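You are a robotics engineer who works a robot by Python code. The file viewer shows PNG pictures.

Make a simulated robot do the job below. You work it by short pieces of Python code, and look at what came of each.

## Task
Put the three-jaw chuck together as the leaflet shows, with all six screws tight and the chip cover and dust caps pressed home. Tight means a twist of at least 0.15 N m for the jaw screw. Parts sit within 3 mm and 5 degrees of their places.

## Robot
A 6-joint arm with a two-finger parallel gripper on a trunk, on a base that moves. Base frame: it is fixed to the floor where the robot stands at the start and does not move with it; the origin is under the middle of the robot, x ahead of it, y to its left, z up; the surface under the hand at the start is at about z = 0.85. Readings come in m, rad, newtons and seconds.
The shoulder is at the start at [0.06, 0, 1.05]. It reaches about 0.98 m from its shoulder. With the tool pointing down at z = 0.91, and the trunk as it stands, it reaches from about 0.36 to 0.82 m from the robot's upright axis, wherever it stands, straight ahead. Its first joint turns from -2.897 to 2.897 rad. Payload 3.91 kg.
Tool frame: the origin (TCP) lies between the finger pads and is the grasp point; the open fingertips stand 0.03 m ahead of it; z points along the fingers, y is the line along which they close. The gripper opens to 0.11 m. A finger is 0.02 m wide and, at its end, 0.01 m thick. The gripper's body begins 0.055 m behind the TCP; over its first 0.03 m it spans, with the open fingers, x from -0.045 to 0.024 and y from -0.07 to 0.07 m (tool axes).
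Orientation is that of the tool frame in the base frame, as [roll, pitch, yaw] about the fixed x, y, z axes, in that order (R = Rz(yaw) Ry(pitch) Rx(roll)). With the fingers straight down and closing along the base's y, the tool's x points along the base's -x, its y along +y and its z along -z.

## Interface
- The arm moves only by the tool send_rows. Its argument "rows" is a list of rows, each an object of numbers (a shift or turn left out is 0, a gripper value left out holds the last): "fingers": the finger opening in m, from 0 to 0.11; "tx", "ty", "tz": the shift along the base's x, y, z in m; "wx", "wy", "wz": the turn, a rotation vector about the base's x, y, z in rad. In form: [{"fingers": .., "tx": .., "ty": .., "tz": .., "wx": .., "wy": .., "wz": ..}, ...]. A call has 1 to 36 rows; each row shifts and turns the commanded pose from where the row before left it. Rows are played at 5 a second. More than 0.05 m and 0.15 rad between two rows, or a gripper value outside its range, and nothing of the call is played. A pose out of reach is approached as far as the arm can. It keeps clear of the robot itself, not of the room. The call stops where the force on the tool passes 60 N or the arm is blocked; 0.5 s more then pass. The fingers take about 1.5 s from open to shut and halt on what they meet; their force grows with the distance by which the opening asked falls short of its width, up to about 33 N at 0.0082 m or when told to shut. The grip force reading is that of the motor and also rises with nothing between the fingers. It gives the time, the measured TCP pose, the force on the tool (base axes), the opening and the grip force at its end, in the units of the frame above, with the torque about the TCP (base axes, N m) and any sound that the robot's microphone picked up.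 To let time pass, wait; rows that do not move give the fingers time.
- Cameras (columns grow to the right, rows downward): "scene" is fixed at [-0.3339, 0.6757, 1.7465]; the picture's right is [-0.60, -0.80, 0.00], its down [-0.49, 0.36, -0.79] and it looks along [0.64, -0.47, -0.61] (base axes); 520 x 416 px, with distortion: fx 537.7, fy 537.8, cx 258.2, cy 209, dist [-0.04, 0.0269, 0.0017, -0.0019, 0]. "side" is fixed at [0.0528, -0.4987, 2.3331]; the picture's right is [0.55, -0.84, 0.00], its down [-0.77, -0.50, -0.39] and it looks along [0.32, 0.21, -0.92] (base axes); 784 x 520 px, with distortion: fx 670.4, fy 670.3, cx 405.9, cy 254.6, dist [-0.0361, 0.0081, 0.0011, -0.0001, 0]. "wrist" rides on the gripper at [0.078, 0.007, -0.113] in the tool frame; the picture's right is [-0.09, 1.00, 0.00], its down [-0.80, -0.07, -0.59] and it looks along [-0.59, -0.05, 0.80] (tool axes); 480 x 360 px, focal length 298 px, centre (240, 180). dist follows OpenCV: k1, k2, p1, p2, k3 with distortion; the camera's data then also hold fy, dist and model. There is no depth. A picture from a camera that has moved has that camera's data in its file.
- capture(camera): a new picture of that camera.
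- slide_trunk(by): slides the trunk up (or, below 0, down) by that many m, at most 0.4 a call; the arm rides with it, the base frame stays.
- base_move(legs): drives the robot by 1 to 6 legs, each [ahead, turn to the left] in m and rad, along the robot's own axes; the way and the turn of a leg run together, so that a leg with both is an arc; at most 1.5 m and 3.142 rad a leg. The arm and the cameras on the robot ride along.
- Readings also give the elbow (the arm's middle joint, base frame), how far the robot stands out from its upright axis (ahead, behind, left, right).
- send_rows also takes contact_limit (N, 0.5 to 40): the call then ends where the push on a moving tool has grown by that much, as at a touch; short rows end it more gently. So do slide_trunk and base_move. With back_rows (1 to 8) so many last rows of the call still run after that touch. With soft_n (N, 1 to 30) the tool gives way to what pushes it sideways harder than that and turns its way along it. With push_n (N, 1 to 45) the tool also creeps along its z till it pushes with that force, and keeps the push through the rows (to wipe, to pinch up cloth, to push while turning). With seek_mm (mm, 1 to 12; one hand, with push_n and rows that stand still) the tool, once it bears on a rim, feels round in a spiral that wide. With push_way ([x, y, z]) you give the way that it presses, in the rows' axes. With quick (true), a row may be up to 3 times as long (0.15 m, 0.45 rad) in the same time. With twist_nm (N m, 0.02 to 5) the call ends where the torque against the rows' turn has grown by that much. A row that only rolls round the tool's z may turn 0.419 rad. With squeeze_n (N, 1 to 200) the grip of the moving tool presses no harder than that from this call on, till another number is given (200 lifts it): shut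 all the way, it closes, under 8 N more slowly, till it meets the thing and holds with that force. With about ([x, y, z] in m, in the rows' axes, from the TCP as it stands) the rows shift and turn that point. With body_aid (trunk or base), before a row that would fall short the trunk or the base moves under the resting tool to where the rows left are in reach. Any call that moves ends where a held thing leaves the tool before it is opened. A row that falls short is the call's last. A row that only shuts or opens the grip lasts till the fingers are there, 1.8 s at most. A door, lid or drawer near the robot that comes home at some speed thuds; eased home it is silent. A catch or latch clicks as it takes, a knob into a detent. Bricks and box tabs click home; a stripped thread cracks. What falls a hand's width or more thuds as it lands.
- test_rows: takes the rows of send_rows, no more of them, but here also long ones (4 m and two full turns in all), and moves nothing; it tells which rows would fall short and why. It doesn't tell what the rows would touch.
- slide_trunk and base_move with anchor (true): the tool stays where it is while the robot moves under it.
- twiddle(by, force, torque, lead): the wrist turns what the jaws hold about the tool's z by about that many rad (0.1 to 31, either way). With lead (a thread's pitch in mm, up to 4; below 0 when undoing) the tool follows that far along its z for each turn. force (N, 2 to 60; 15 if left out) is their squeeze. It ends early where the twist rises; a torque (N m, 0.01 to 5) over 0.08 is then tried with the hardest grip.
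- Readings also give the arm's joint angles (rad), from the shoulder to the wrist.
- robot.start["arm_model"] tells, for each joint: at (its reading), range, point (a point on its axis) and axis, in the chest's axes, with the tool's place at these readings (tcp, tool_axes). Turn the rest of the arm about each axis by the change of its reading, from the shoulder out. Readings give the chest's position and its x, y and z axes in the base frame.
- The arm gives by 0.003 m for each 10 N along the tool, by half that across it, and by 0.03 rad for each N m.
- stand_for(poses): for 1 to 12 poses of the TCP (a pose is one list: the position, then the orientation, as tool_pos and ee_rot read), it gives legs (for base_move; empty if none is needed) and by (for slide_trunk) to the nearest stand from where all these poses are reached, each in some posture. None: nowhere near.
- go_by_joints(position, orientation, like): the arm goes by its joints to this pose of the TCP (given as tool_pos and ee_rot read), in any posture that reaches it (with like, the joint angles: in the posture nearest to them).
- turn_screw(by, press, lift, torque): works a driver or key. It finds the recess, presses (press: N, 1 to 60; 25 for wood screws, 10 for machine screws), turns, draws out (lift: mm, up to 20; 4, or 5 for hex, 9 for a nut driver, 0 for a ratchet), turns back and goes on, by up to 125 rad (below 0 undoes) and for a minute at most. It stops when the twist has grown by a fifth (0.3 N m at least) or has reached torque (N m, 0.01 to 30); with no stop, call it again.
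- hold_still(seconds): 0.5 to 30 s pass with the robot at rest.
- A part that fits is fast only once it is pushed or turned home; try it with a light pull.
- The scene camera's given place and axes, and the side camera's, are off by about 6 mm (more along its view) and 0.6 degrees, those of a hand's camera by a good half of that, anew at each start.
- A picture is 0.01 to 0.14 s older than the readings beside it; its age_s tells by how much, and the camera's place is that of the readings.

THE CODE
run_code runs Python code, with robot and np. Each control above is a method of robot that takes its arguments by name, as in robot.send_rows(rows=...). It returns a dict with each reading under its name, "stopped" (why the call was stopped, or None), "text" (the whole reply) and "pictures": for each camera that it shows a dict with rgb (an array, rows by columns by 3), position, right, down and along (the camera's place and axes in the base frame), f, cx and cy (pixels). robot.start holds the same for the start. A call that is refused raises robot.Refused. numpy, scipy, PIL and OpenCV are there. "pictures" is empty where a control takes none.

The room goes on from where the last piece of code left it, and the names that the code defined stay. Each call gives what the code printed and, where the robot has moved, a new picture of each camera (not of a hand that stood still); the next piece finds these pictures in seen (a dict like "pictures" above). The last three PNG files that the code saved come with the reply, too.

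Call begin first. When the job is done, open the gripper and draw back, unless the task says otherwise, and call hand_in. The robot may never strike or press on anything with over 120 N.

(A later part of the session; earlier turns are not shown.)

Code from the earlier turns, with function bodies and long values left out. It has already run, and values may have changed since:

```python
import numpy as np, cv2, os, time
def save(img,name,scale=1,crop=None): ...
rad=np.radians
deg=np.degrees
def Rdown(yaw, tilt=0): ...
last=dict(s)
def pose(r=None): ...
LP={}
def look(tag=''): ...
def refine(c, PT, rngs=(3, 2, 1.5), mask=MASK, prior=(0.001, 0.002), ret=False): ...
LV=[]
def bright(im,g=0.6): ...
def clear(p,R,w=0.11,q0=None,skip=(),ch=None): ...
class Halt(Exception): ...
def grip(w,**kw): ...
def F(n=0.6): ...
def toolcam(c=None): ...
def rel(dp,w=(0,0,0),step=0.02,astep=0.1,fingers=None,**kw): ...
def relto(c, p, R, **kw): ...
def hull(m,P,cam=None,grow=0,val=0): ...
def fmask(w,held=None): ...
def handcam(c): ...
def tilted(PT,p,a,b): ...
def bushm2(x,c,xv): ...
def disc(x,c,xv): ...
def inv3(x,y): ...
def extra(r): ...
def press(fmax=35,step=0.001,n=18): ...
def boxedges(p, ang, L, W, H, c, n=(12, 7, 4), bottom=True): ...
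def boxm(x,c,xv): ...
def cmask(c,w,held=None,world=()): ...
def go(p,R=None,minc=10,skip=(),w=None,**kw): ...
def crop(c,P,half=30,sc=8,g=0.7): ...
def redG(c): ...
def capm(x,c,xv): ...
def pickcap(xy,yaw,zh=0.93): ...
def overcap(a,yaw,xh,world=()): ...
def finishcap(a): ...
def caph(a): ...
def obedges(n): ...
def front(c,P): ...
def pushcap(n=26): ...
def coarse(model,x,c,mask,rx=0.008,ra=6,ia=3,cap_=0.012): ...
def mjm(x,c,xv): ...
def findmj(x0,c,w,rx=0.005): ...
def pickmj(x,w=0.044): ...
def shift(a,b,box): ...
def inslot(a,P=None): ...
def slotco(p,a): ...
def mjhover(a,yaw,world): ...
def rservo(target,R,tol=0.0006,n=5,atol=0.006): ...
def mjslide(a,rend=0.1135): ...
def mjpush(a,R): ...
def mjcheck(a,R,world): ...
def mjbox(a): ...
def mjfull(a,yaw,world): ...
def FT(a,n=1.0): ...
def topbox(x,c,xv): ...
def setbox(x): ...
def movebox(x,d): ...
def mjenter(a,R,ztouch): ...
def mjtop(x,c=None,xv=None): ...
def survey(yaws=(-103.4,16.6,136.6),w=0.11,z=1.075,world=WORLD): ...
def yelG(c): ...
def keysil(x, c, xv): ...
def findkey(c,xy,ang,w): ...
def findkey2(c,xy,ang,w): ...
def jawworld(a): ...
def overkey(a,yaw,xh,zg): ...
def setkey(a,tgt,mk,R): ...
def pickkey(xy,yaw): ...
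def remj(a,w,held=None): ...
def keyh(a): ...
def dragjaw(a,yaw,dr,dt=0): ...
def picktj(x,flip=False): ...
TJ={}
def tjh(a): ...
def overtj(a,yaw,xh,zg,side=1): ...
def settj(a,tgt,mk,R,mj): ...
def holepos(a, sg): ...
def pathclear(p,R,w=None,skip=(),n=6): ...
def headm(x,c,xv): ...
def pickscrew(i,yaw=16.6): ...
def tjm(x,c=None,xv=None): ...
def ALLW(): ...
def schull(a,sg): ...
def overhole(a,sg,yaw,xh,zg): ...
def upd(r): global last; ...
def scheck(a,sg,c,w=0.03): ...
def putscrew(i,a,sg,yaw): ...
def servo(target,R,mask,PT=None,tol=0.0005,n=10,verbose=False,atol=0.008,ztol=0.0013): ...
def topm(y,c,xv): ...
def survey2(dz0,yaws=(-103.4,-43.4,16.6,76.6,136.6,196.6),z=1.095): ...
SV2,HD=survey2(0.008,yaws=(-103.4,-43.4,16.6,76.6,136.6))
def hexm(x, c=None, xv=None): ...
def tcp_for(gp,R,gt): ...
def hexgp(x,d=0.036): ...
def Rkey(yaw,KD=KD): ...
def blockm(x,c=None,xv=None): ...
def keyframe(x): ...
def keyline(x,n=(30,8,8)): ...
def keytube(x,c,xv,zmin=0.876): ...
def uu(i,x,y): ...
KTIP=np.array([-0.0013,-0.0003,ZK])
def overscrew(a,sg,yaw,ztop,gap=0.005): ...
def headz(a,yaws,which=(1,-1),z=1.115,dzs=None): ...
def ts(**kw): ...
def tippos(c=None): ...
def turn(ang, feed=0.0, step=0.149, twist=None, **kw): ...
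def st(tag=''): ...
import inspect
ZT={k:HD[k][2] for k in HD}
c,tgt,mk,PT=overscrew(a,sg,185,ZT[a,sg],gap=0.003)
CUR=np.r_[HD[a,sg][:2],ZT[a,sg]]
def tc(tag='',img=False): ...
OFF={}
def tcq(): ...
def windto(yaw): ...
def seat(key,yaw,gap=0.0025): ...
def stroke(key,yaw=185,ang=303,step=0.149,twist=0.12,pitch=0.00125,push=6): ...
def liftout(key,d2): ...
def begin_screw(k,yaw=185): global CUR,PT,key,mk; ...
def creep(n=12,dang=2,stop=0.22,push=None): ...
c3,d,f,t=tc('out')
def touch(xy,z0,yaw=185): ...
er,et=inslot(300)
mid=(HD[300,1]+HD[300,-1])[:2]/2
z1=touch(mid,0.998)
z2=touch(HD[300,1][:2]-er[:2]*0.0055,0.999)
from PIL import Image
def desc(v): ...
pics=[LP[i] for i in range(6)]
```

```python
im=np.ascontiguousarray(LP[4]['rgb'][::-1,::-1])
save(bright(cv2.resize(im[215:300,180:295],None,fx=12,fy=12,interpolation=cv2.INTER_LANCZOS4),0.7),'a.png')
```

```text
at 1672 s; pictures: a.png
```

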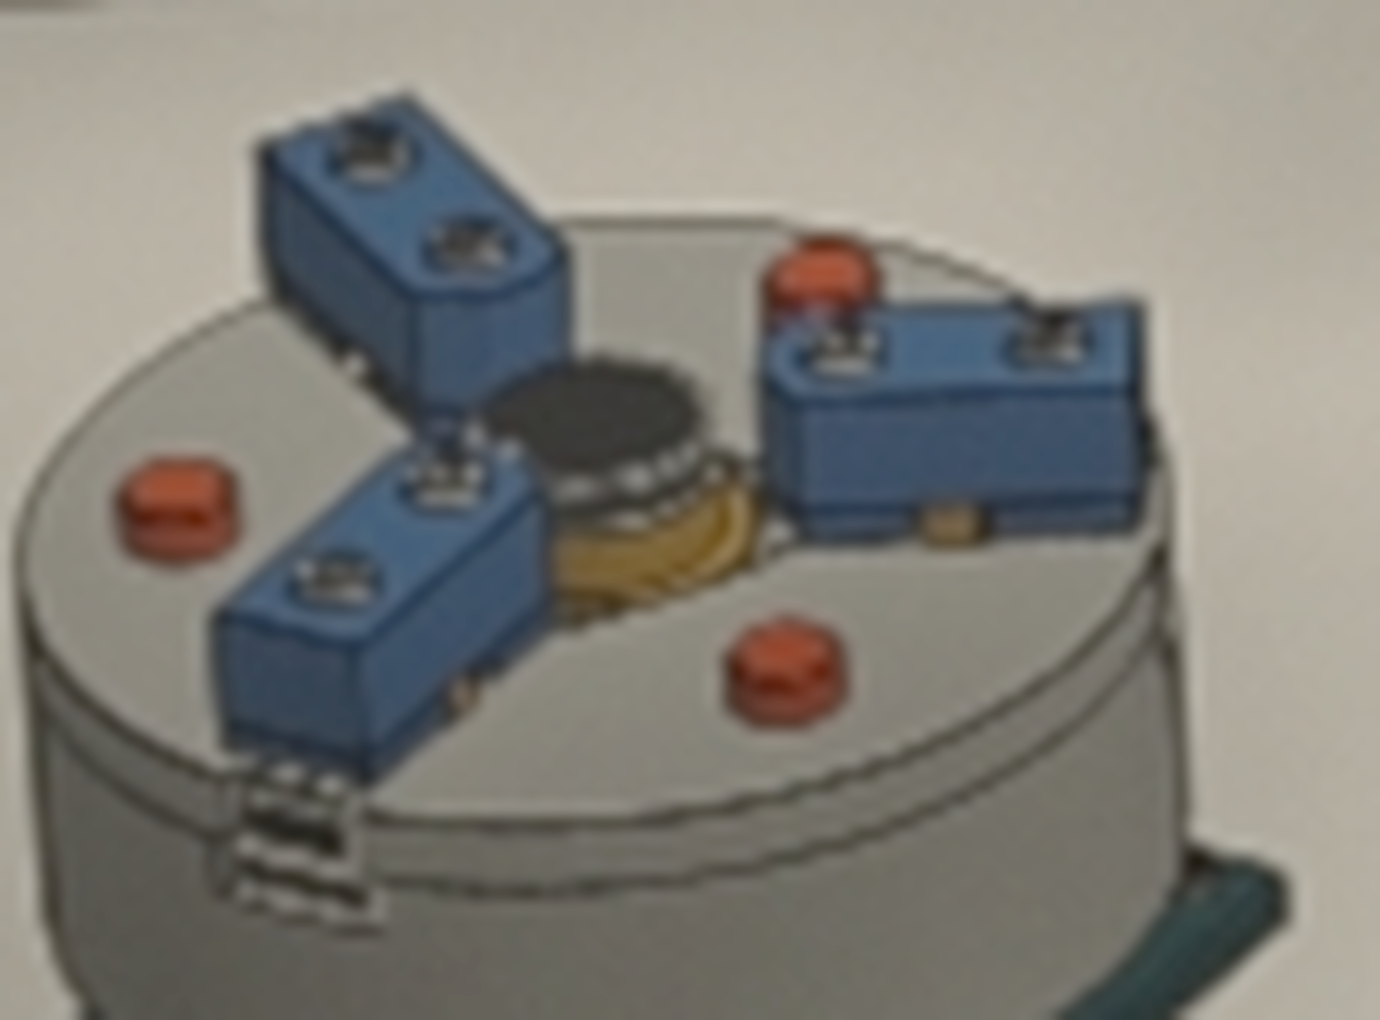

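```python
DONE={(300,1):0.27}
ch=np.array([0.0652,-0.4268]);YAW0={}
for k in HD:
    v=HD[k][:2]-ch;YAW0[k]=185+deg(np.arctan2(v[1],v[0]))-35.9
    worst=min(clear(np.r_[HD[k][:2],0.9895]-Rdown(y)@KTIP,Rdown(y),0.0055)[0][0] for y in range(0,360,15))
    print(k,round(YAW0[k],1),worst)
def above(k): return (ZT[k]-TJ[k[0]][2])*1000
def tighten(k,target=0.25):
    T=[];q0=last['joint angles'][6]
    for i in range(22):
        if last['joint angles'][6]>2.93: break
        d=3 if (not T or T[-1]<0.05) else (2 if T[-1]<0.15 else 1.0)
        turn(rad(d),0,step=0.06,push_n=6);f,t=F(0.8);T.append(t[2])
        if t[2]>=target: 
            f,t=F(1.5);T.append(t[2])
            if t[2]>=target-0.03: break
        if len(T)>=6 and max(T[-6:])<0.05: break
    print('  tighten',np.array(T),'deg',round(deg(last['joint angles'][6]-q0),1),'F',f,'w',last['gripper_width'])
    return T[-1]
def unload():
    for i in range(8):
        turn(-rad(1.8),0,step=0.04);f,t=F(0.6)
        if t[2]<0.035: break
def drive(k,maxs=7,slowfrom=4.2):
    begin_screw(k,YAW0[k])
    for s in range(maxs):
        windto(YAW0[k]);c,d,dep=seat(k,YAW0[k],gap=0.0015)
        if dep<1.5: print('not in');return False
        q0=last['joint angles'][6];qe=q0+rad(303);z0=ZT[k];tight=0
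        while last['joint angles'][6]<qe-0.02:
            q=last['joint angles'][6];fast=(above(k)-slowfrom)/1.25*2*np.pi
            if fast>0.15: r=turn(min(fast,qe-q),0,step=0.149,twist=0.12,push_n=6)
            else: r=turn(min(qe-q,0.035*35.9),0,step=0.035,twist=0.09,push_n=6)
            ZT[k]=z0-0.00125*max(last['joint angles'][6]-q0-rad(3),0)/(2*np.pi)
            if r['stopped']:
                if 'torque grew' not in r['stopped']: raise Halt(r['text'])
                print('  twist at',round(deg(last['joint angles'][6]-q0)),'above',round(above(k),1))
                tight=tighten(k)
                if tight>=0.21: break
                if tight>0.06 and last['joint angles'][6]<2.93: raise Halt('unclear torque')
        f,t=F(0.5);c,d2=tcq();dep=(ZT[k]-CUR[2])*1000-d2[2]
        print(' stroke',s,'deg',round(deg(last['joint angles'][6]-q0)),'cam tip',np.round(d2,1),'depth',round(dep,1),'F',f,'Tz',t[2],'above',round(above(k),1))
        if t[2]>0.04: unload()
        liftout(k,d2)
        if tight>=0.21:
            DONE[k]=tight;go([*pose()[0][:2],1.105],step=0.006);windto(YAW0[k]);return True
        if above(k)<2.0: print('past the expected seat');return False
    return False
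ZT[300,-1]=1.0014
print(drive((300,-1)),DONE)
```

```text
(60, 1) 197.5 (51, 'tj60', 'finger')
(60, -1) 195.8 (51, 'tj60', 'finger')
(180, 1) 197.9 (51, 'tj180', 'finger')
(180, -1) 195.7 (51, 'tj180', 'finger')
(300, 1) 185.0 (51, 'tj300', 'finger')
(300, -1) 188.7 (51, 'tj300', 'finger')
 servo 1 [-0.51 -0.1  -0.64] [-0.4  0.2 -0.2] corr [ 0.9 -0.8  0.6] 175 0.18
 servo 2 [ 0.1  -0.47 -0.58] [ 0.08 -0.17 -0.21] corr [ 0.5 -1.  -0.6] 179 0.16
  seat: cam tip [-1.  -0.3 -1.2] depth 1.2 F [-0.1, -0.5, 4.9]
not in
False {(300, 1): 0.27}
at 1681 s; pictures: scene, wrist, side
```

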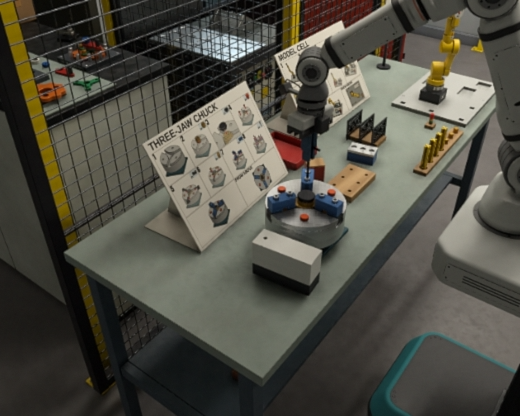

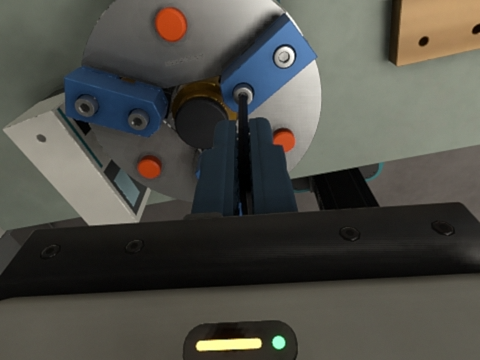

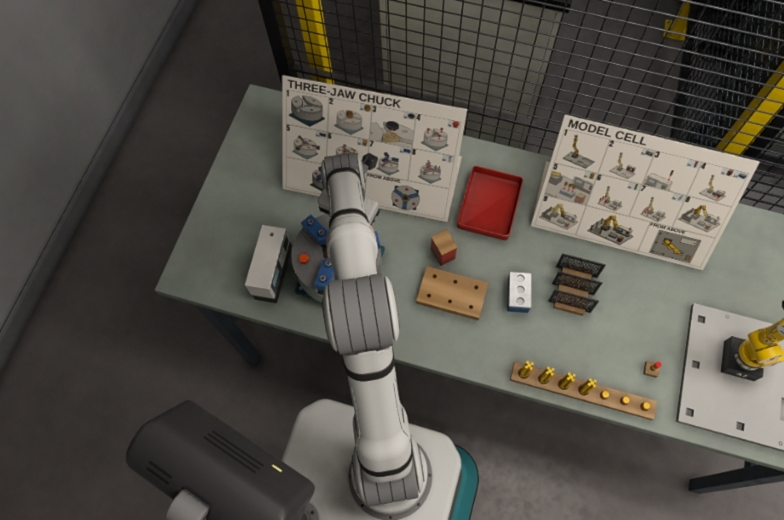

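```python
c,d,f,t=tc('rim');outs=[crop(c,CUR,20,10)]
for i in range(5):
    r=turn(rad(14),0,step=0.06,push_n=5)
    c,d,f,t=tc('turn%d'%i);outs.append(crop(c,CUR,20,10))
save(np.vstack([np.hstack(outs[:3]),np.hstack(outs[3:])]),'a.png')
```

```text
rim cam tip [-1.  -0.3 -1.2] read [-1.3  1.8 -2.3] yaw -171.1 lean [ 0.1 -0.1] q7 -2.557 F [0.3 0.7 5.4] T [0.   0.04 0.  ] n 184 0.18
crop 222 77
turn0 cam tip [-0.6 -0.3 -1.2] read [-0.9  1.9 -2.3] yaw -185.2 lean [-0.  0.] q7 -2.311 F [-0.8 -0.4  5.4] T [-0.01  0.03  0.01] n 203 0.16
crop 222 78
turn1 cam tip [-0.7 -0.2 -1.2] read [-0.4  1.2 -1. ] yaw -199.3 lean [-0.  0.] q7 -2.061 F [-0.3  0.5  4.2] T [0.   0.03 0.01] n 202 0.18
crop 222 78
turn2 cam tip [-0.7 -0.1 -1.2] read [-0.4  1.2 -1.1] yaw -213.2 lean [0.1 0. ] q7 -1.82 F [-0.3 -0.7  5.9] T [-0.02  0.03 -0.01] n 222 0.21
crop 222 78
turn3 cam tip [-0.9 -0.2 -1.3] read [-0.3  1.1 -1.1] yaw -227.4 lean [-0.   0.2] q7 -1.574 F [-0.8  0.8  4.8] T [-0.04  0.07  0.  ] n 217 0.3
crop 221 78
turn4 cam tip [-0.9  0.4 -2.4] read [-0.3  1.1 -1.1] yaw -241.1 lean [0.  0.1] q7 -1.333 F [0.2 0.  5.2] T [-0.01  0.04 -0.01] n 219 0.23
crop 222 78
at 1694 s; pictures: scene, wrist, side, a.png
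```

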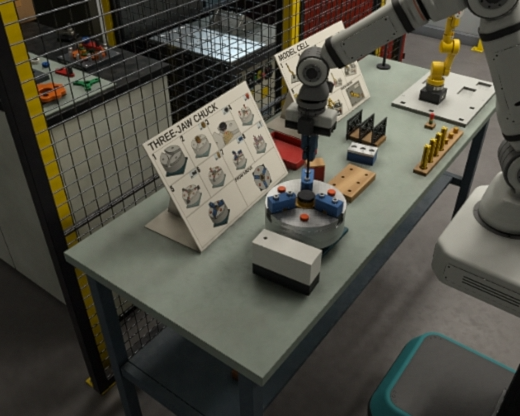

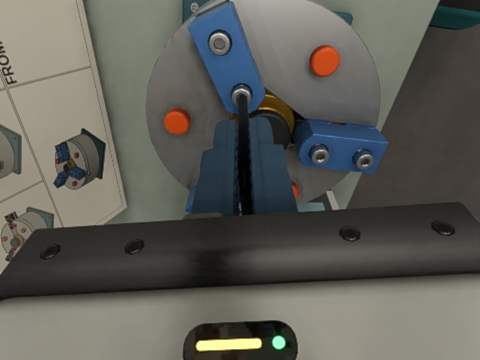

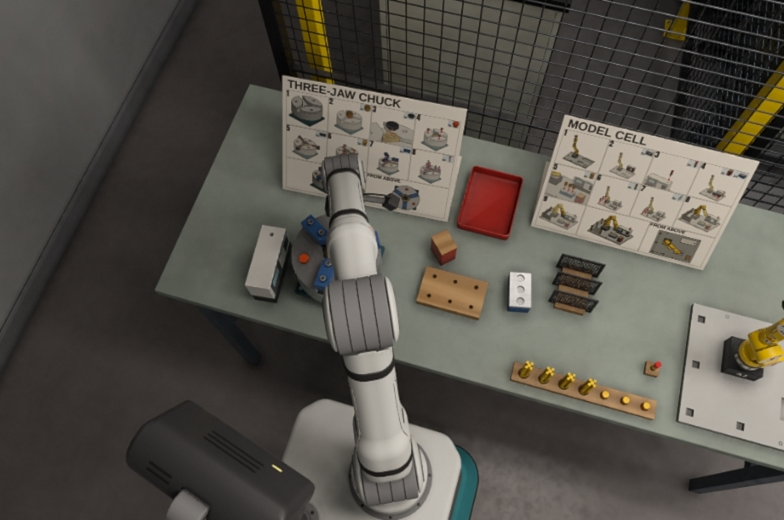

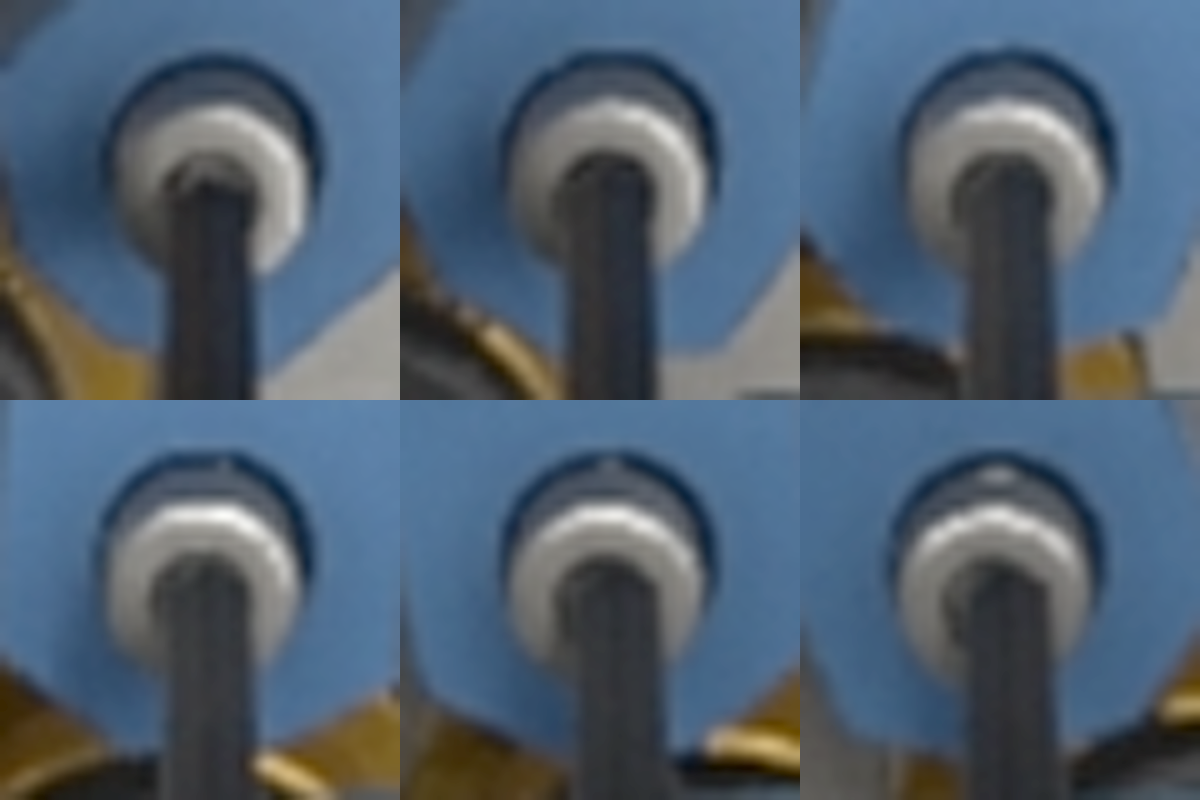

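```python
HD[300,-1][:2]+=[0.0004,-0.0001];HD[300,1][:2]+=[0.0001,-0.00015]
def seat(key,yaw,gap=0.0015):
    R=Rdown(yaw);want=np.array([-0.0004,0.0001]);o=OFF.get('all',np.array([0.0001,0.0001])).copy()
    for tr in range(4):
        tgt=np.r_[HD[key][:2]+o,ZT[key]+gap]-R@KTIP
        c=servo(tgt,R,mk,PT,tol=0.00035);z=(tippos(c)[2]-ZT[key])
        rel([0,0,-(z-0.0003)],step=0.002)
        r=upd(robot.send_rows(rows=[{'tz':0.0}]*6,push_n=5))
        c,d=tcq();dep=(ZT[key]-CUR[2])*1000-d[2];e=d[:2]/1000-want
        print('  seat: cam tip',np.round(d,1),'depth',round(dep,1),'F',last['contact_force'])
        if dep>=1.9 or (np.linalg.norm(e)<0.00035 and tr>0): break
        rel([0,0,0.0055],step=0.002);o=o-e*0.7
    return c,d,max(dep,1.5) if np.linalg.norm(e)<0.0005 else dep
rel([0,0,0.007],step=0.002);ZT[300,-1]=1.0012
windto(YAW0[300,-1])
print(drive((300,-1)),DONE)
```

```text
servo 2 [ 0.08 -0.37 -0.2 ] [0.26 0.08 0.22] corr [ 0.4 -1.6  0.1] 175 0.16
 servo 1 [ 0.09 -0.29 -0.46] [0.25 0.08 0.26] corr [-0.5 -1.2 -0.6] 179 0.17
  seat: cam tip [-0.3 -0.2 -1.8] depth 1.8 F [-0.8, -0.4, 3.8]
 servo 0 [ 0.31 -0.    0.33] [0.26 0.1  0.24] corr [ 0.1 -0.3  0. ] 176 0.15
  seat: cam tip [-0.2 -0.1 -1.9] depth 1.9 F [-0.4, -0.9, 5.4]
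 stroke 0 deg 303 cam tip [ 0.3  0.1 -3.1] depth 2.1 F [-0.2 -0.5  7.3] Tz 0.03 above 6.5
 servo 1 [ 0.25 -0.25 -0.49] [0.09 0.13 0.23] corr [ 0.1 -1.4  0.5] 187 0.17
  seat: cam tip [ 0.3  0.3 -2.3] depth 1.2 F [1.0, 0.1, 4.4]
 servo 4 [-0.29  0.17 -0.51] [0.07 0.13 0.23] corr [ 0.4 -0.8 -0.2] 181 0.17
  seat: cam tip [-0.1 -0.  -2.7] depth 1.7 F [-0.5, -0.3, 5.2]
 stroke 1 deg 303 cam tip [ 0.2 -0.  -4.3] depth 2.2 F [ 0.1 -0.5  3.7] Tz 0.02 above 5.4
 servo 1 [ 0.12  0.27 -0.02] [-0.23  0.3   0.26] corr [ 0.4 -0.9 -0.1] 184 0.2
  seat: cam tip [-0.1 -0.  -3.7] depth 1.6 F [-0.3, 0.3, 5.0]
 servo 3 [-0.31 -0.29 -0.39] [-0.21  0.26  0.22] corr [-0.1 -1.  -0.3] 184 0.2
  seat: cam tip [ 0.9  1.2 -3.2] depth 1.1 F [-0.3, -0.4, 4.2]
 servo 3 [-0.35 -0.27  0.15] [-0.17  0.23  0.22] corr [ 0.6 -1.2  0.6] 179 0.18
  seat: cam tip [-0.1 -0.  -3.6] depth 1.6 F [-0.1, 0.3, 5.7]
 stroke 2 deg 303 cam tip [ 0.1  0.  -5.2] depth 2.1 F [0.2 1.  4.9] Tz 0.0 above 4.4
 servo 4 [ 0.44  0.17 -0.51] [0.01 0.2  0.2 ] corr [0.2 0.3 0.3] 180 0.22
  seat: cam tip [ 0.3  0.3 -4.3] depth 1.2 F [0.2, -0.8, 6.1]
 servo 1 [-0.21  0.04  0.15] [0.04 0.17 0.22] corr [ 0.8 -0.7  0.9] 183 0.21
  seat: cam tip [ 0.5  0.2 -4.3] depth 1.2 F [-0.7, -1.0, 4.4]
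 servo 2 [ 0.27 -0.03  0.14] [0.07 0.15 0.2 ] corr [ 0.8 -1.4 -0.1] 179 0.16
  seat: cam tip [-0.6 -0.  -4.2] depth 1.1 F [0.4, -0.2, 4.4]
 stroke 3 deg 303 cam tip [ 0.2  1.  -5.9] depth 1.7 F [-0.9 -0.1  5.7] Tz 0.0 above 3.4
 servo 2 [ 0.34 -0.24  0.38] [ 0.18 -0.01 -0.06] corr [-0.2 -0.8 -0.5] 181 0.18
  seat: cam tip [-0.2 -0.  -5.8] depth 1.7 F [0.0, -0.4, 5.5]
 servo 0 [ 0.04 -0.15  0.3 ] [ 0.16  0.02 -0.04] corr [ 0.2 -0.5  0.2] 182 0.19
  seat: cam tip [ 0.7  0.2 -5.3] depth 1.1 F [0.3, 0.4, 5.0]
 servo 2 [ 0.31 -0.05  0.16] [ 0.03  0.13 -0.04] corr [-0.  -0.9 -0.2] 180 0.15
  seat: cam tip [-0.8  0.4 -5.3] depth 1.1 F [0.0, -1.0, 6.1]
 servo 1 [-0.09  0.35  0.07] [ 0.05  0.09 -0.03] corr [-0.6 -0.6 -0.4] 179 0.18
  seat: cam tip [-0.1 -0.1 -5.8] depth 1.6 F [-0.5, 0.1, 4.7]
  !! stop: stopped in row 11: the torque grew by the amount asked; the commanded pose is now the measured one
  twist at 236 above 2.6
  tighten [0.06 0.09 0.13 0.11 0.16 0.12 0.05 0.14 0.11 0.19 0.18 0.14 0.2  0.14 0.22 0.21 0.16 0.2  0.19 0.2  0.22 0.21] deg 33.1 F [-2.9 -0.8  5.6] w 0.0055
 stroke 4 deg 269 cam tip [ -0.1   0.3 -11.7] depth 6.7 F [-2.2 -0.5  5.7] Tz 0.22 above 2.6
True {(300, 1): 0.27, (300, -1): np.float64(0.21)}
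at 1935 s; pictures: scene, wrist, side
```

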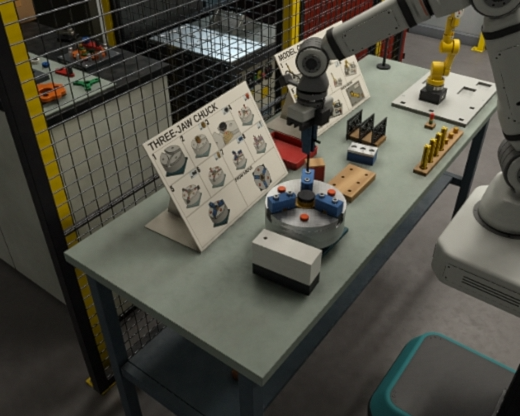

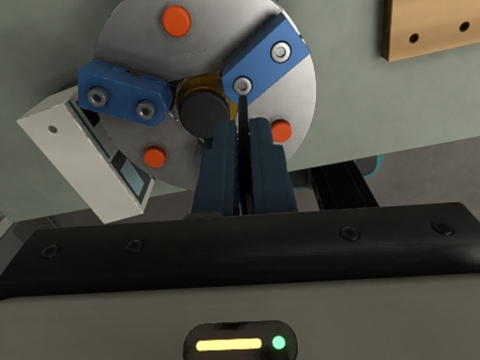

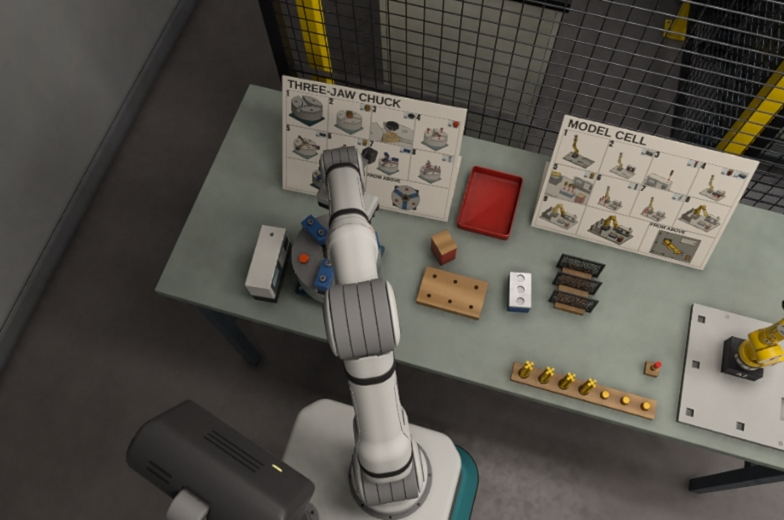

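```python
c=look();save(np.hstack([bright(cv2.resize(x['rgb'][70:230,190:300],None,fx=5,fy=5,interpolation=cv2.INTER_CUBIC),0.6) for x in (c3,c)]),'b.png')
res=headz(300,(185,100,0))
windto(100)
for a in (180,60):
    res=headz(a,(100,0,-90) if a==180 else (-90,0,100))
    for sg in res: HD[a,sg]=np.array(res[sg]);ZT[a,sg]=res[sg][2]
print(last['joint angles'])
```

```text
head 300 1 z 0.997 above jaw 3.3 dxy [-0.4  0.2] (116, 120, 0.19)
 head 300 -1 z 0.9966 above jaw 2.9 dxy [-0.3  0.3] (114, 120, 0.2)
 head 180 1 z 1.0016 above jaw 8.5 dxy [ 0.1 -0.2] (118, 120, 0.23)
 head 180 -1 z 1.0017 above jaw 8.6 dxy [-0.  -0.2] (116, 120, 0.19)
 head 60 1 z 1.0011 above jaw 7.6 dxy [-0.4 -0.2] (114, 120, 0.27)
 head 60 -1 z 1.0011 above jaw 7.6 dxy [-0.1 -0.1] (113, 120, 0.21)
[-0.627, 0.464, 0.0, 1.564, 0.002, 1.117, -0.827]
at 1963 s; pictures: scene, wrist, side, b.png, a.png
```

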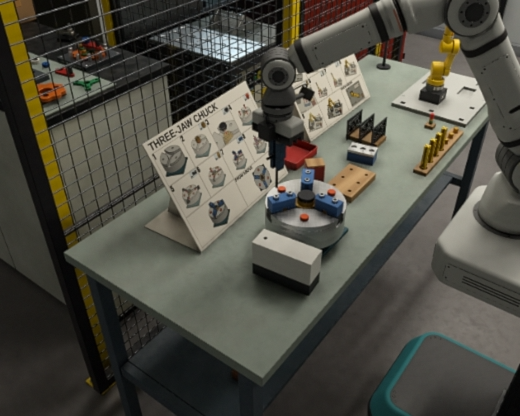

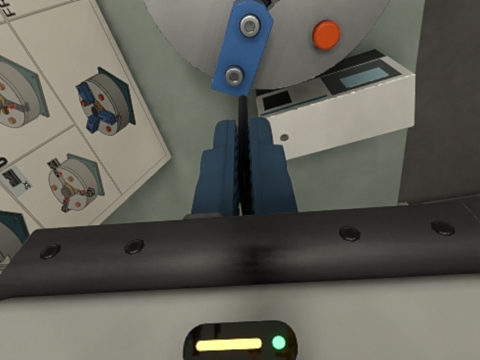

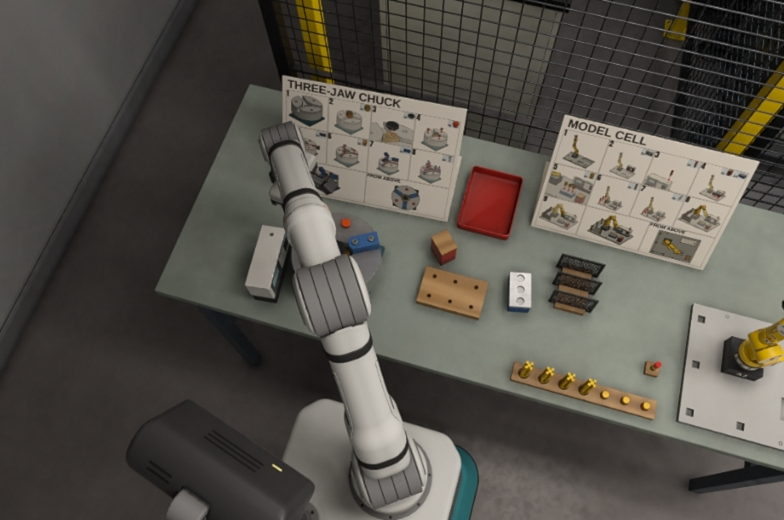

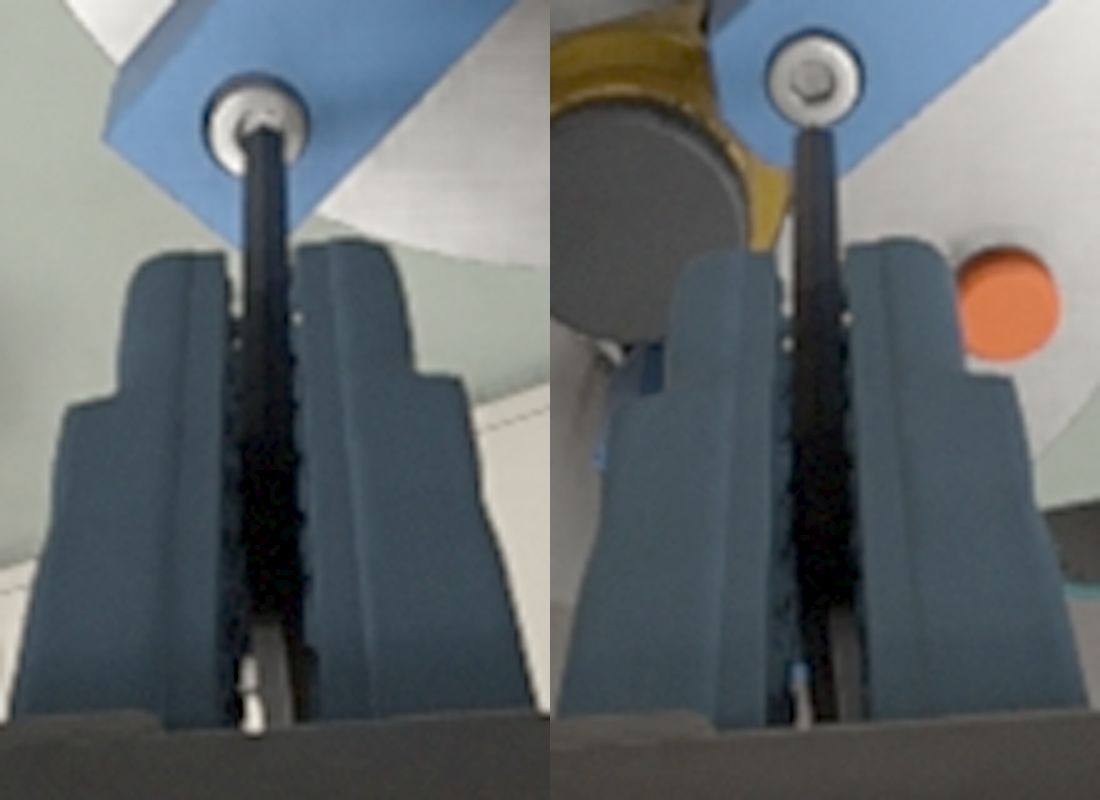

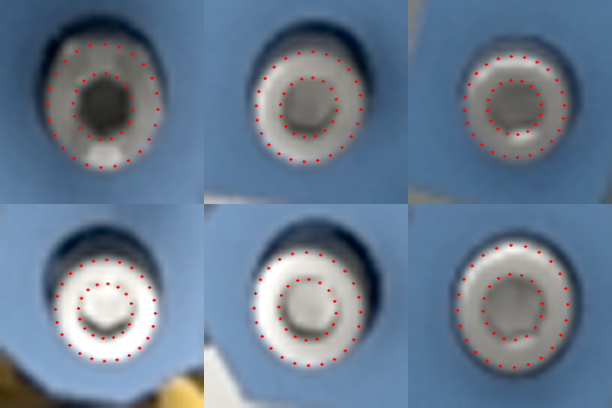

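```python
ZT[300,1]=0.9970;ZT[300,-1]=0.9966
def seat(key,yaw,gap=0.0015):
    R=Rdown(yaw);want=np.array([-0.0001,0.0]);o=OFF.get('all',np.array([0.0001,0.0001])).copy()
    for tr in range(5):
        tgt=np.r_[HD[key][:2]+o,ZT[key]+gap]-R@KTIP
        c=servo(tgt,R,mk,PT,tol=0.00035);z=(tippos(c)[2]-ZT[key])
        rel([0,0,-(z-0.0003)],step=0.002)
        r=upd(robot.send_rows(rows=[{'tz':0.0}]*6,push_n=5))
        c,d=tcq();dep=(ZT[key]-CUR[2])*1000-d[2];e=d[:2]/1000-want
        print('  seat: cam tip',np.round(d,1),'depth',round(dep,1),'F',last['contact_force'])
        if dep>=1.6 or np.linalg.norm(e)<0.0004: break
        rel([0,0,0.0055],step=0.002);o=o-e*0.5
    return c,d,max(dep,1.5) if np.linalg.norm(e)<0.0007 else dep
def tighten(k,target=0.25):
    T=[];q0=last['joint angles'][6]
    for i in range(30):
        if last['joint angles'][6]>2.93: break
        d=3 if (not T or T[-1]<0.15) else (2 if T[-1]<0.2 else 1.5)
        turn(rad(d),0,step=0.06,push_n=6);f,t=F(0.8);T.append(t[2])
        if t[2]>=target: 
            f,t=F(1.5);T.append(t[2])
            if t[2]>=target-0.02: break
        if len(T)>=6 and max(T[-6:])<0.05: break
        if last['gripper_width']>0.0065: break
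    print('  tighten',np.array(T),'deg',round(deg(last['joint angles'][6]-q0),1),'F',f,'w',last['gripper_width'])
    global CT;CT=look()
    return T[-1]
windto(YAW0[60,1])
print(drive((60,1),slowfrom=3.9),DONE)
save(bright(cv2.resize(CT['rgb'][70:230,190:300],None,fx=5,fy=5,interpolation=cv2.INTER_CUBIC),0.6),'b.png')
```

```text
servo 1 [ 0.25  0.22 -0.07] [ 0.17  0.16 -0.04] corr [ 0.1  0.  -0.2] 189 0.15
 servo 1 [-0.04  0.12 -0.99] [ 0.15  0.11 -0.02] corr [ 0.1 -1.2 -0.2] 189 0.17
  seat: cam tip [-0.1 -0.1 -5.8] depth 5.8 F [-0.7, -0.3, 7.1]
 stroke 0 deg 303 cam tip [ 0.2  0.  -6.5] depth 5.4 F [-1.9 -1.9  4.8] Tz 0.0 above 6.5
 servo 2 [-0.24  0.05  0.67] [ 0.1  -0.27  0.2 ] corr [ 0.8 -0.6  0.5] 192 0.18
  seat: cam tip [-0.2 -0.1 -7. ] depth 5.9 F [-0.9, 0.0, 4.2]
 stroke 1 deg 304 cam tip [-0.1  0.3 -7.3] depth 5.2 F [ 1.4 -1.3  5.5] Tz -0.02 above 5.5
 servo 0 [ 0.18 -0.08  0.45] [ 0.24  0.07 -0.11] corr [ 0.5 -1.2 -0.1] 197 0.17
  seat: cam tip [-0.3  0.  -7.9] depth 5.8 F [0.4, 0.9, 6.2]
 stroke 2 deg 303 cam tip [-0.   0.3 -8.4] depth 5.3 F [ 0.3 -2.   7.5] Tz 0.03 above 4.4
 servo 0 [-0.22  0.2   0.29] [ 0.08 -0.02  0.12] corr [ 0.3 -1.3  0.4] 190 0.17
  seat: cam tip [-0.2  0.  -9. ] depth 5.9 F [0.2, -0.9, 4.5]
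 stroke 3 deg 303 cam tip [ 0.2  0.7 -9.6] depth 5.4 F [-1.3 -2.   4.7] Tz 0.03 above 3.4
 servo 1 [0.04 0.12 0.32] [0.23 0.   0.21] corr [ 0.3 -0.3 -0.2] 188 0.16
  seat: cam tip [ -0.1   0.1 -10.2] depth 6.0 F [-0.9, -0.1, 5.1]
  !! stop: stopped in row 11: the torque grew by the amount asked; the commanded pose is now the measured one
  twist at 236 above 2.6
  tighten [0.12 0.07 0.08 0.09 0.08 0.12 0.17 0.17 0.15 0.17 0.16 0.19 0.21 0.17 0.19 0.26 0.22 0.23 0.21 0.22 0.24 0.27 0.16 0.2  0.26 0.15 0.15 0.22 0.24 0.28 0.21
 0.25 0.26] deg 57.1 F [-1.7 -0.9  7. ] w 0.0059
 stroke 4 deg 293 cam tip [ -0.3   1.4 -10.9] depth 5.9 F [-1.5 -1.5  7. ] Tz 0.22 above 2.6
True {(300, 1): 0.27, (300, -1): np.float64(0.21), (60, 1): np.float64(0.26)}
at 2159 s; pictures: scene, wrist, side, b.png
```

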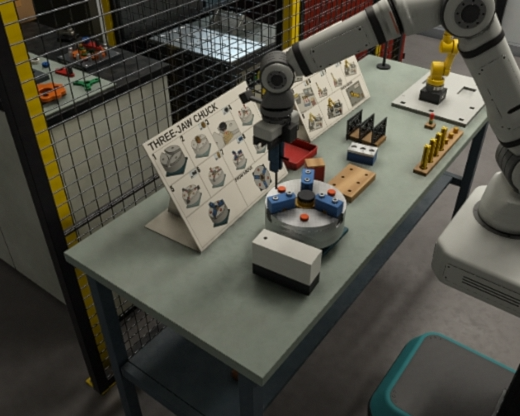

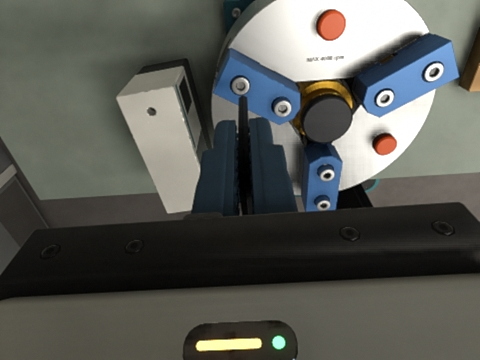

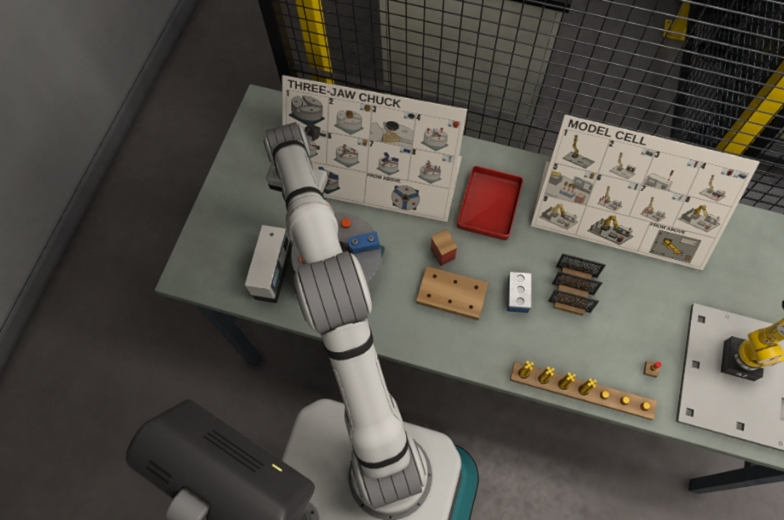

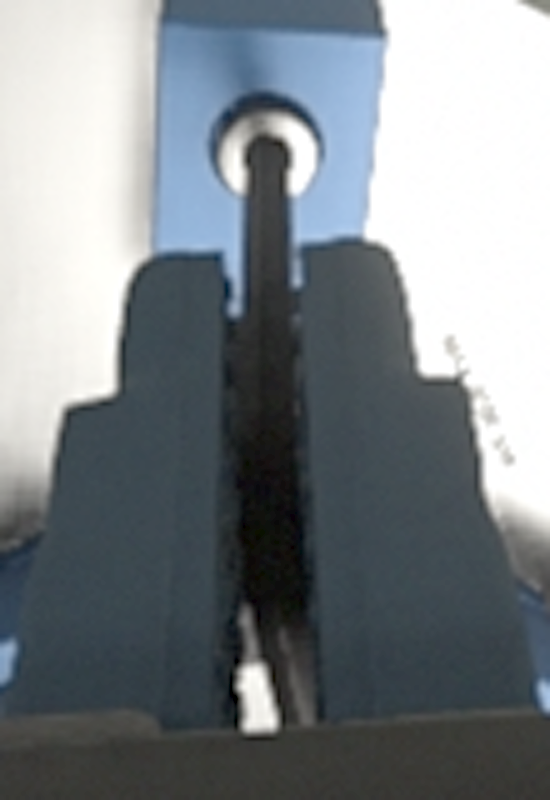

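```python
def tighten(k,target=0.23):
    T=[];q0=last['joint angles'][6]
    for i in range(30):
        if last['joint angles'][6]>2.93: break
        d=4 if (not T or T[-1]<0.15) else 3
        turn(rad(d),0,step=0.07,push_n=6);f,t=F(0.8);T.append(t[2])
        if t[2]>=target: 
            f,t=F(1.5);T.append(t[2])
            if t[2]>=target-0.01: break
        if len(T)>=6 and max(T[-6:])<0.05: break
        if last['gripper_width']>0.0062: break
    print('  tighten',np.array(T),'deg',round(deg(last['joint angles'][6]-q0),1),'F',f,'w',last['gripper_width'])
    global CT;CT=look()
    return T[-1]
print(last['gripper_width'])
print(drive((60,-1),slowfrom=3.4),DONE)
c=look()
save(np.hstack([bright(cv2.resize(x['rgb'][70:230,190:300],None,fx=5,fy=5,interpolation=cv2.INTER_CUBIC),0.6) for x in (CT,c)]),'b.png')
res=headz(60,(185,100,0,-90));windto(60);windto(YAW0[180,1])
```

```text
0.0056
 servo 1 [-0.29  0.04  0.41] [-0.18  0.2   0.26] corr [ 0.1 -2.3  0.5] 186 0.22
 servo 0 [-0.07  0.16 -1.11] [-0.19  0.22  0.25] corr [-0.  -2.3  0.5] 182 0.21
  seat: cam tip [ 0.8  0.5 -1.6] depth 1.6 F [-0.1, 0.4, 4.4]
 stroke 0 deg 302 cam tip [ 0.3  1.5 -6.1] depth 5.1 F [-1.5  1.2  2.5] Tz 0.05 above 6.6
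 servo 5 [ 0.24 -0.28  0.88] [ 0.03  0.18 -0.36] corr [ 0.3 -0.7  0.1] 199 0.18
  seat: cam tip [-0.   0.7 -7.5] depth 6.5 F [-0.3, 0.0, 5.3]
 stroke 1 deg 303 cam tip [ 0.1  1.5 -8.1] depth 6.0 F [0.9 0.2 4.3] Tz 0.03 above 5.5
 servo 10 [ 0.17 -0.18 -0.33] [-0.35  0.11 -0.2 ] corr [ 0.9 -0.5  0.1] 199 0.2
  seat: cam tip [ 0.4  1.  -3.7] depth 1.6 F [-0.2, 0.2, 4.5]
 stroke 2 deg 303 cam tip [ 0.   0.4 -5. ] depth 1.9 F [-0.7 -2.   6.6] Tz 0.02 above 4.5
 servo 1 [ 0.16 -0.29  0.3 ] [ 0.    0.25 -0.2 ] corr [-1.1 -1.3 -0.1] 201 0.23
  seat: cam tip [ 0.9  0.4 -4.7] depth 1.6 F [-1.7, 0.1, 6.0]
 stroke 3 deg 303 cam tip [ 1.2  0.3 -5.5] depth 1.4 F [-0.2 -1.1  6. ] Tz -0.02 above 3.4
 servo 1 [ 0.29 -0.12 -0.17] [-0.19  0.09  0.13] corr [ 0.4 -0.3  0.3] 203 0.22
  seat: cam tip [ 0.2  0.6 -5.7] depth 1.6 F [-0.2, -0.3, 5.5]
 servo 0 [-0.12 -0.2  -0.01] [-0.29  0.06  0.13] corr [-0.2 -1.2 -0.2] 202 0.23
  seat: cam tip [ 0.3  0.5 -5.7] depth 1.6 F [-0.1, 0.8, 4.3]
 servo 2 [0.13 0.23 0.3 ] [-0.27  0.11  0.15] corr [ 0.1 -1.   0.1] 208 0.22
  seat: cam tip [-0.1 -0.3 -5.6] depth 1.4 F [-0.6, 0.3, 4.7]
 stroke 4 deg 303 cam tip [-0.5  1.7 -6.6] depth 1.4 F [ 0.1 -0.2  6.6] Tz -0.02 above 2.4
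 servo 2 [ 0.21 -0.17 -0.21] [-0.06  0.13  0.14] corr [-0.3 -0.8 -1.2] 204 0.25
  seat: cam tip [ 0.5 -0.8 -6.6] depth 1.3 F [0.0, -0.2, 4.9]
 servo 8 [ 0.52 -0.2  -0.34] [0.01 0.1  0.18] corr [ 0.3 -1.  -0.1] 202 0.2
  seat: cam tip [-0.3  0.8 -6.7] depth 1.5 F [0.4, 0.1, 4.8]
 servo 1 [ 0.31  0.08 -0.52] [-0.05  0.16  0.15] corr [ 0.6 -1.7 -0.4] 205 0.24
  seat: cam tip [ 0.1  0.3 -6.6] depth 1.4 F [-0.5, -1.4, 4.0]
  !! stop: stopped in row 16: the torque grew by the amount asked; the commanded pose is now the measured one
  twist at 174 above 1.8
  tighten [0.05 0.08 0.1  0.09 0.13 0.12 0.16 0.17 0.21 0.19 0.21 0.15 0.25 0.17 0.28 0.19 0.17 0.21 0.22 0.28 0.28] deg 60.7 F [-1.1 -1.3  5.5] w 0.0055
 stroke 5 deg 234 cam tip [  0.2   0.7 -12.2] depth 6.4 F [-1.9 -1.4  6.3] Tz 0.25 above 1.8
True {(300, 1): 0.27, (300, -1): np.float64(0.21), (60, 1): np.float64(0.26), (60, -1): np.float64(0.28)}
 head 60 1 z 0.9961 above jaw 2.6 dxy [0.2 1.1] (122, 160, 0.19)
 head 60 -1 z 0.995 above jaw 1.4 dxy [-0.2  1. ] (114, 160, 0.24)
at 2422 s; pictures: scene, wrist, side, b.png, a.png
```

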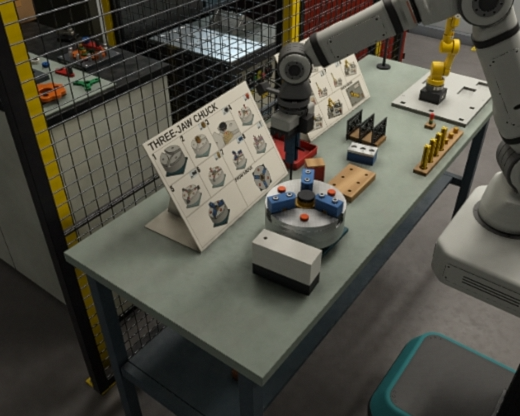

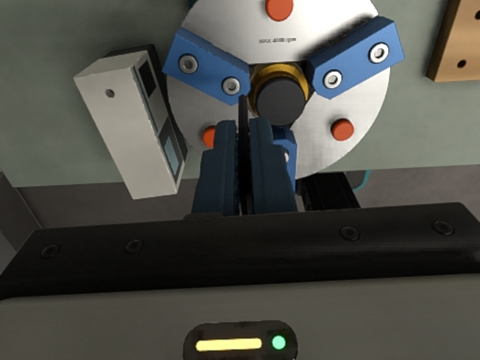

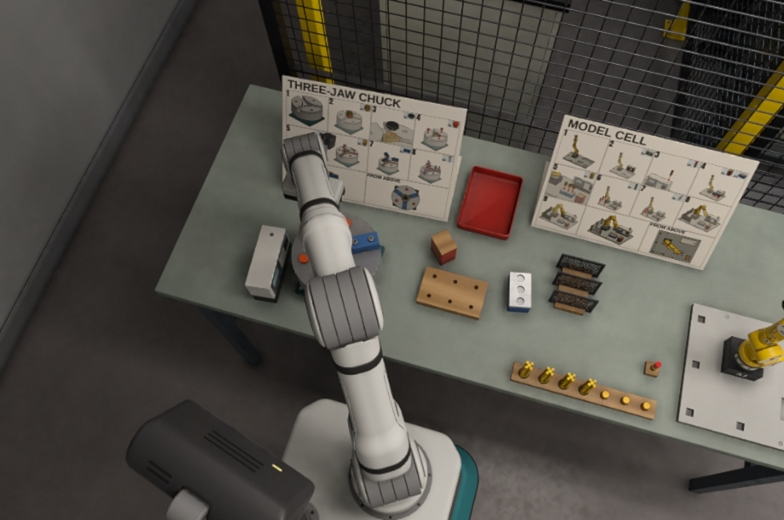

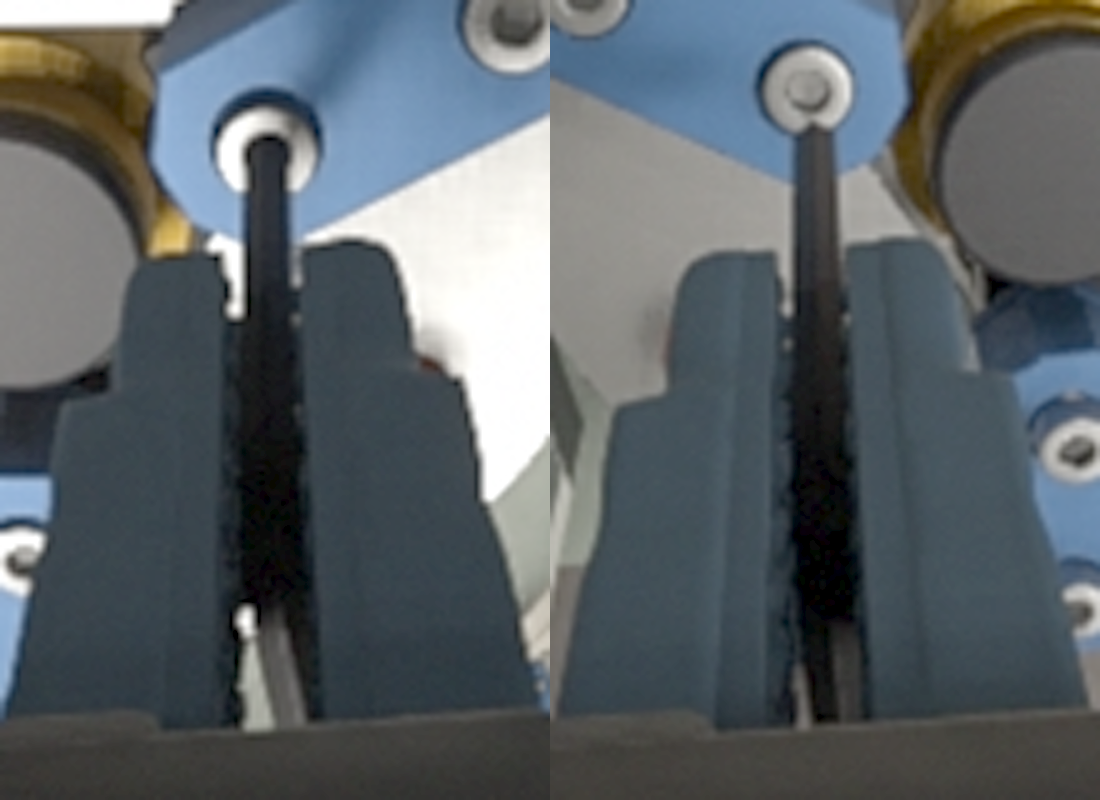

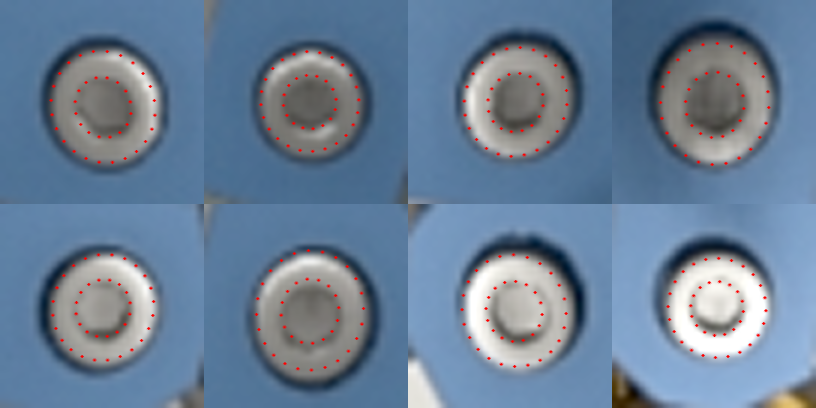

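```python
for sg in res: HD[60,sg]=np.array(res[sg]);ZT[60,sg]=res[sg][2]
src=inspect.getsource(drive).replace("above(k)<2.0","above(k)<-1.0");exec(src)
def retest(k,ang=120):
    begin_screw(k,YAW0[k]);c,d,dep=seat(k,YAW0[k]);q0=last['joint angles'][6];tr=[]
    for i in range(int(ang/5)):
        turn(rad(5),0,step=0.05,push_n=6);f,t=F(0.8);tr.append((int(round(deg(last['joint angles'][6]-q0))),round(float((tippos()[2]-CUR[2])*1000),1),float(t[2])))
        if t[2]>=0.22 or last['gripper_width']>0.0062: break
    print(tr);f,t=F(1.5);c,d2=tcq();print('cam tip',np.round(d2,1),f,t,last['gripper_width']);return c,d2,t[2]
c,d2,tz=retest((60,1))
save(bright(cv2.resize(c['rgb'][70:230,190:300],None,fx=5,fy=5,interpolation=cv2.INTER_CUBIC),0.6),'b.png')
```

```text
servo 1 [-0.35  0.2  -0.47] [-0.02  0.02 -0.03] corr [ 0.3 -0.7  0.2] 166 0.14
 servo 9 [ 0.53 -0.09  0.06] [-0.03  0.05 -0.1 ] corr [ 1.  -0.4  0. ] 164 0.16
  seat: cam tip [ 0.2  0.5 -1.4] depth 1.4 F [-0.4, 0.2, 4.0]
 servo 0 [0.31 0.09 0.24] [-0.03  0.01 -0.03] corr [ 0.6 -0.1  0.8] 163 0.16
  seat: cam tip [ 0.2  0.2 -1.5] depth 1.5 F [-1.2, -0.9, 4.0]
[(5, -2.5, 0.02), (10, -2.5, 0.03), (15, -2.5, -0.01), (20, -2.9, 0.02), (25, -2.7, -0.02), (30, -2.7, 0.03), (35, -2.8, 0.01), (40, -4.6, 0.01), (45, -6.5, 0.03), (49, -6.5, 0.21), (54, -6.2, 0.27)]
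cam tip [-0.5  1.1 -7.4] [-0.7  2.7  7.3] [ 0.21 -0.05  0.31] 0.0055
at 2460 s; pictures: scene, wrist, side, b.png
```

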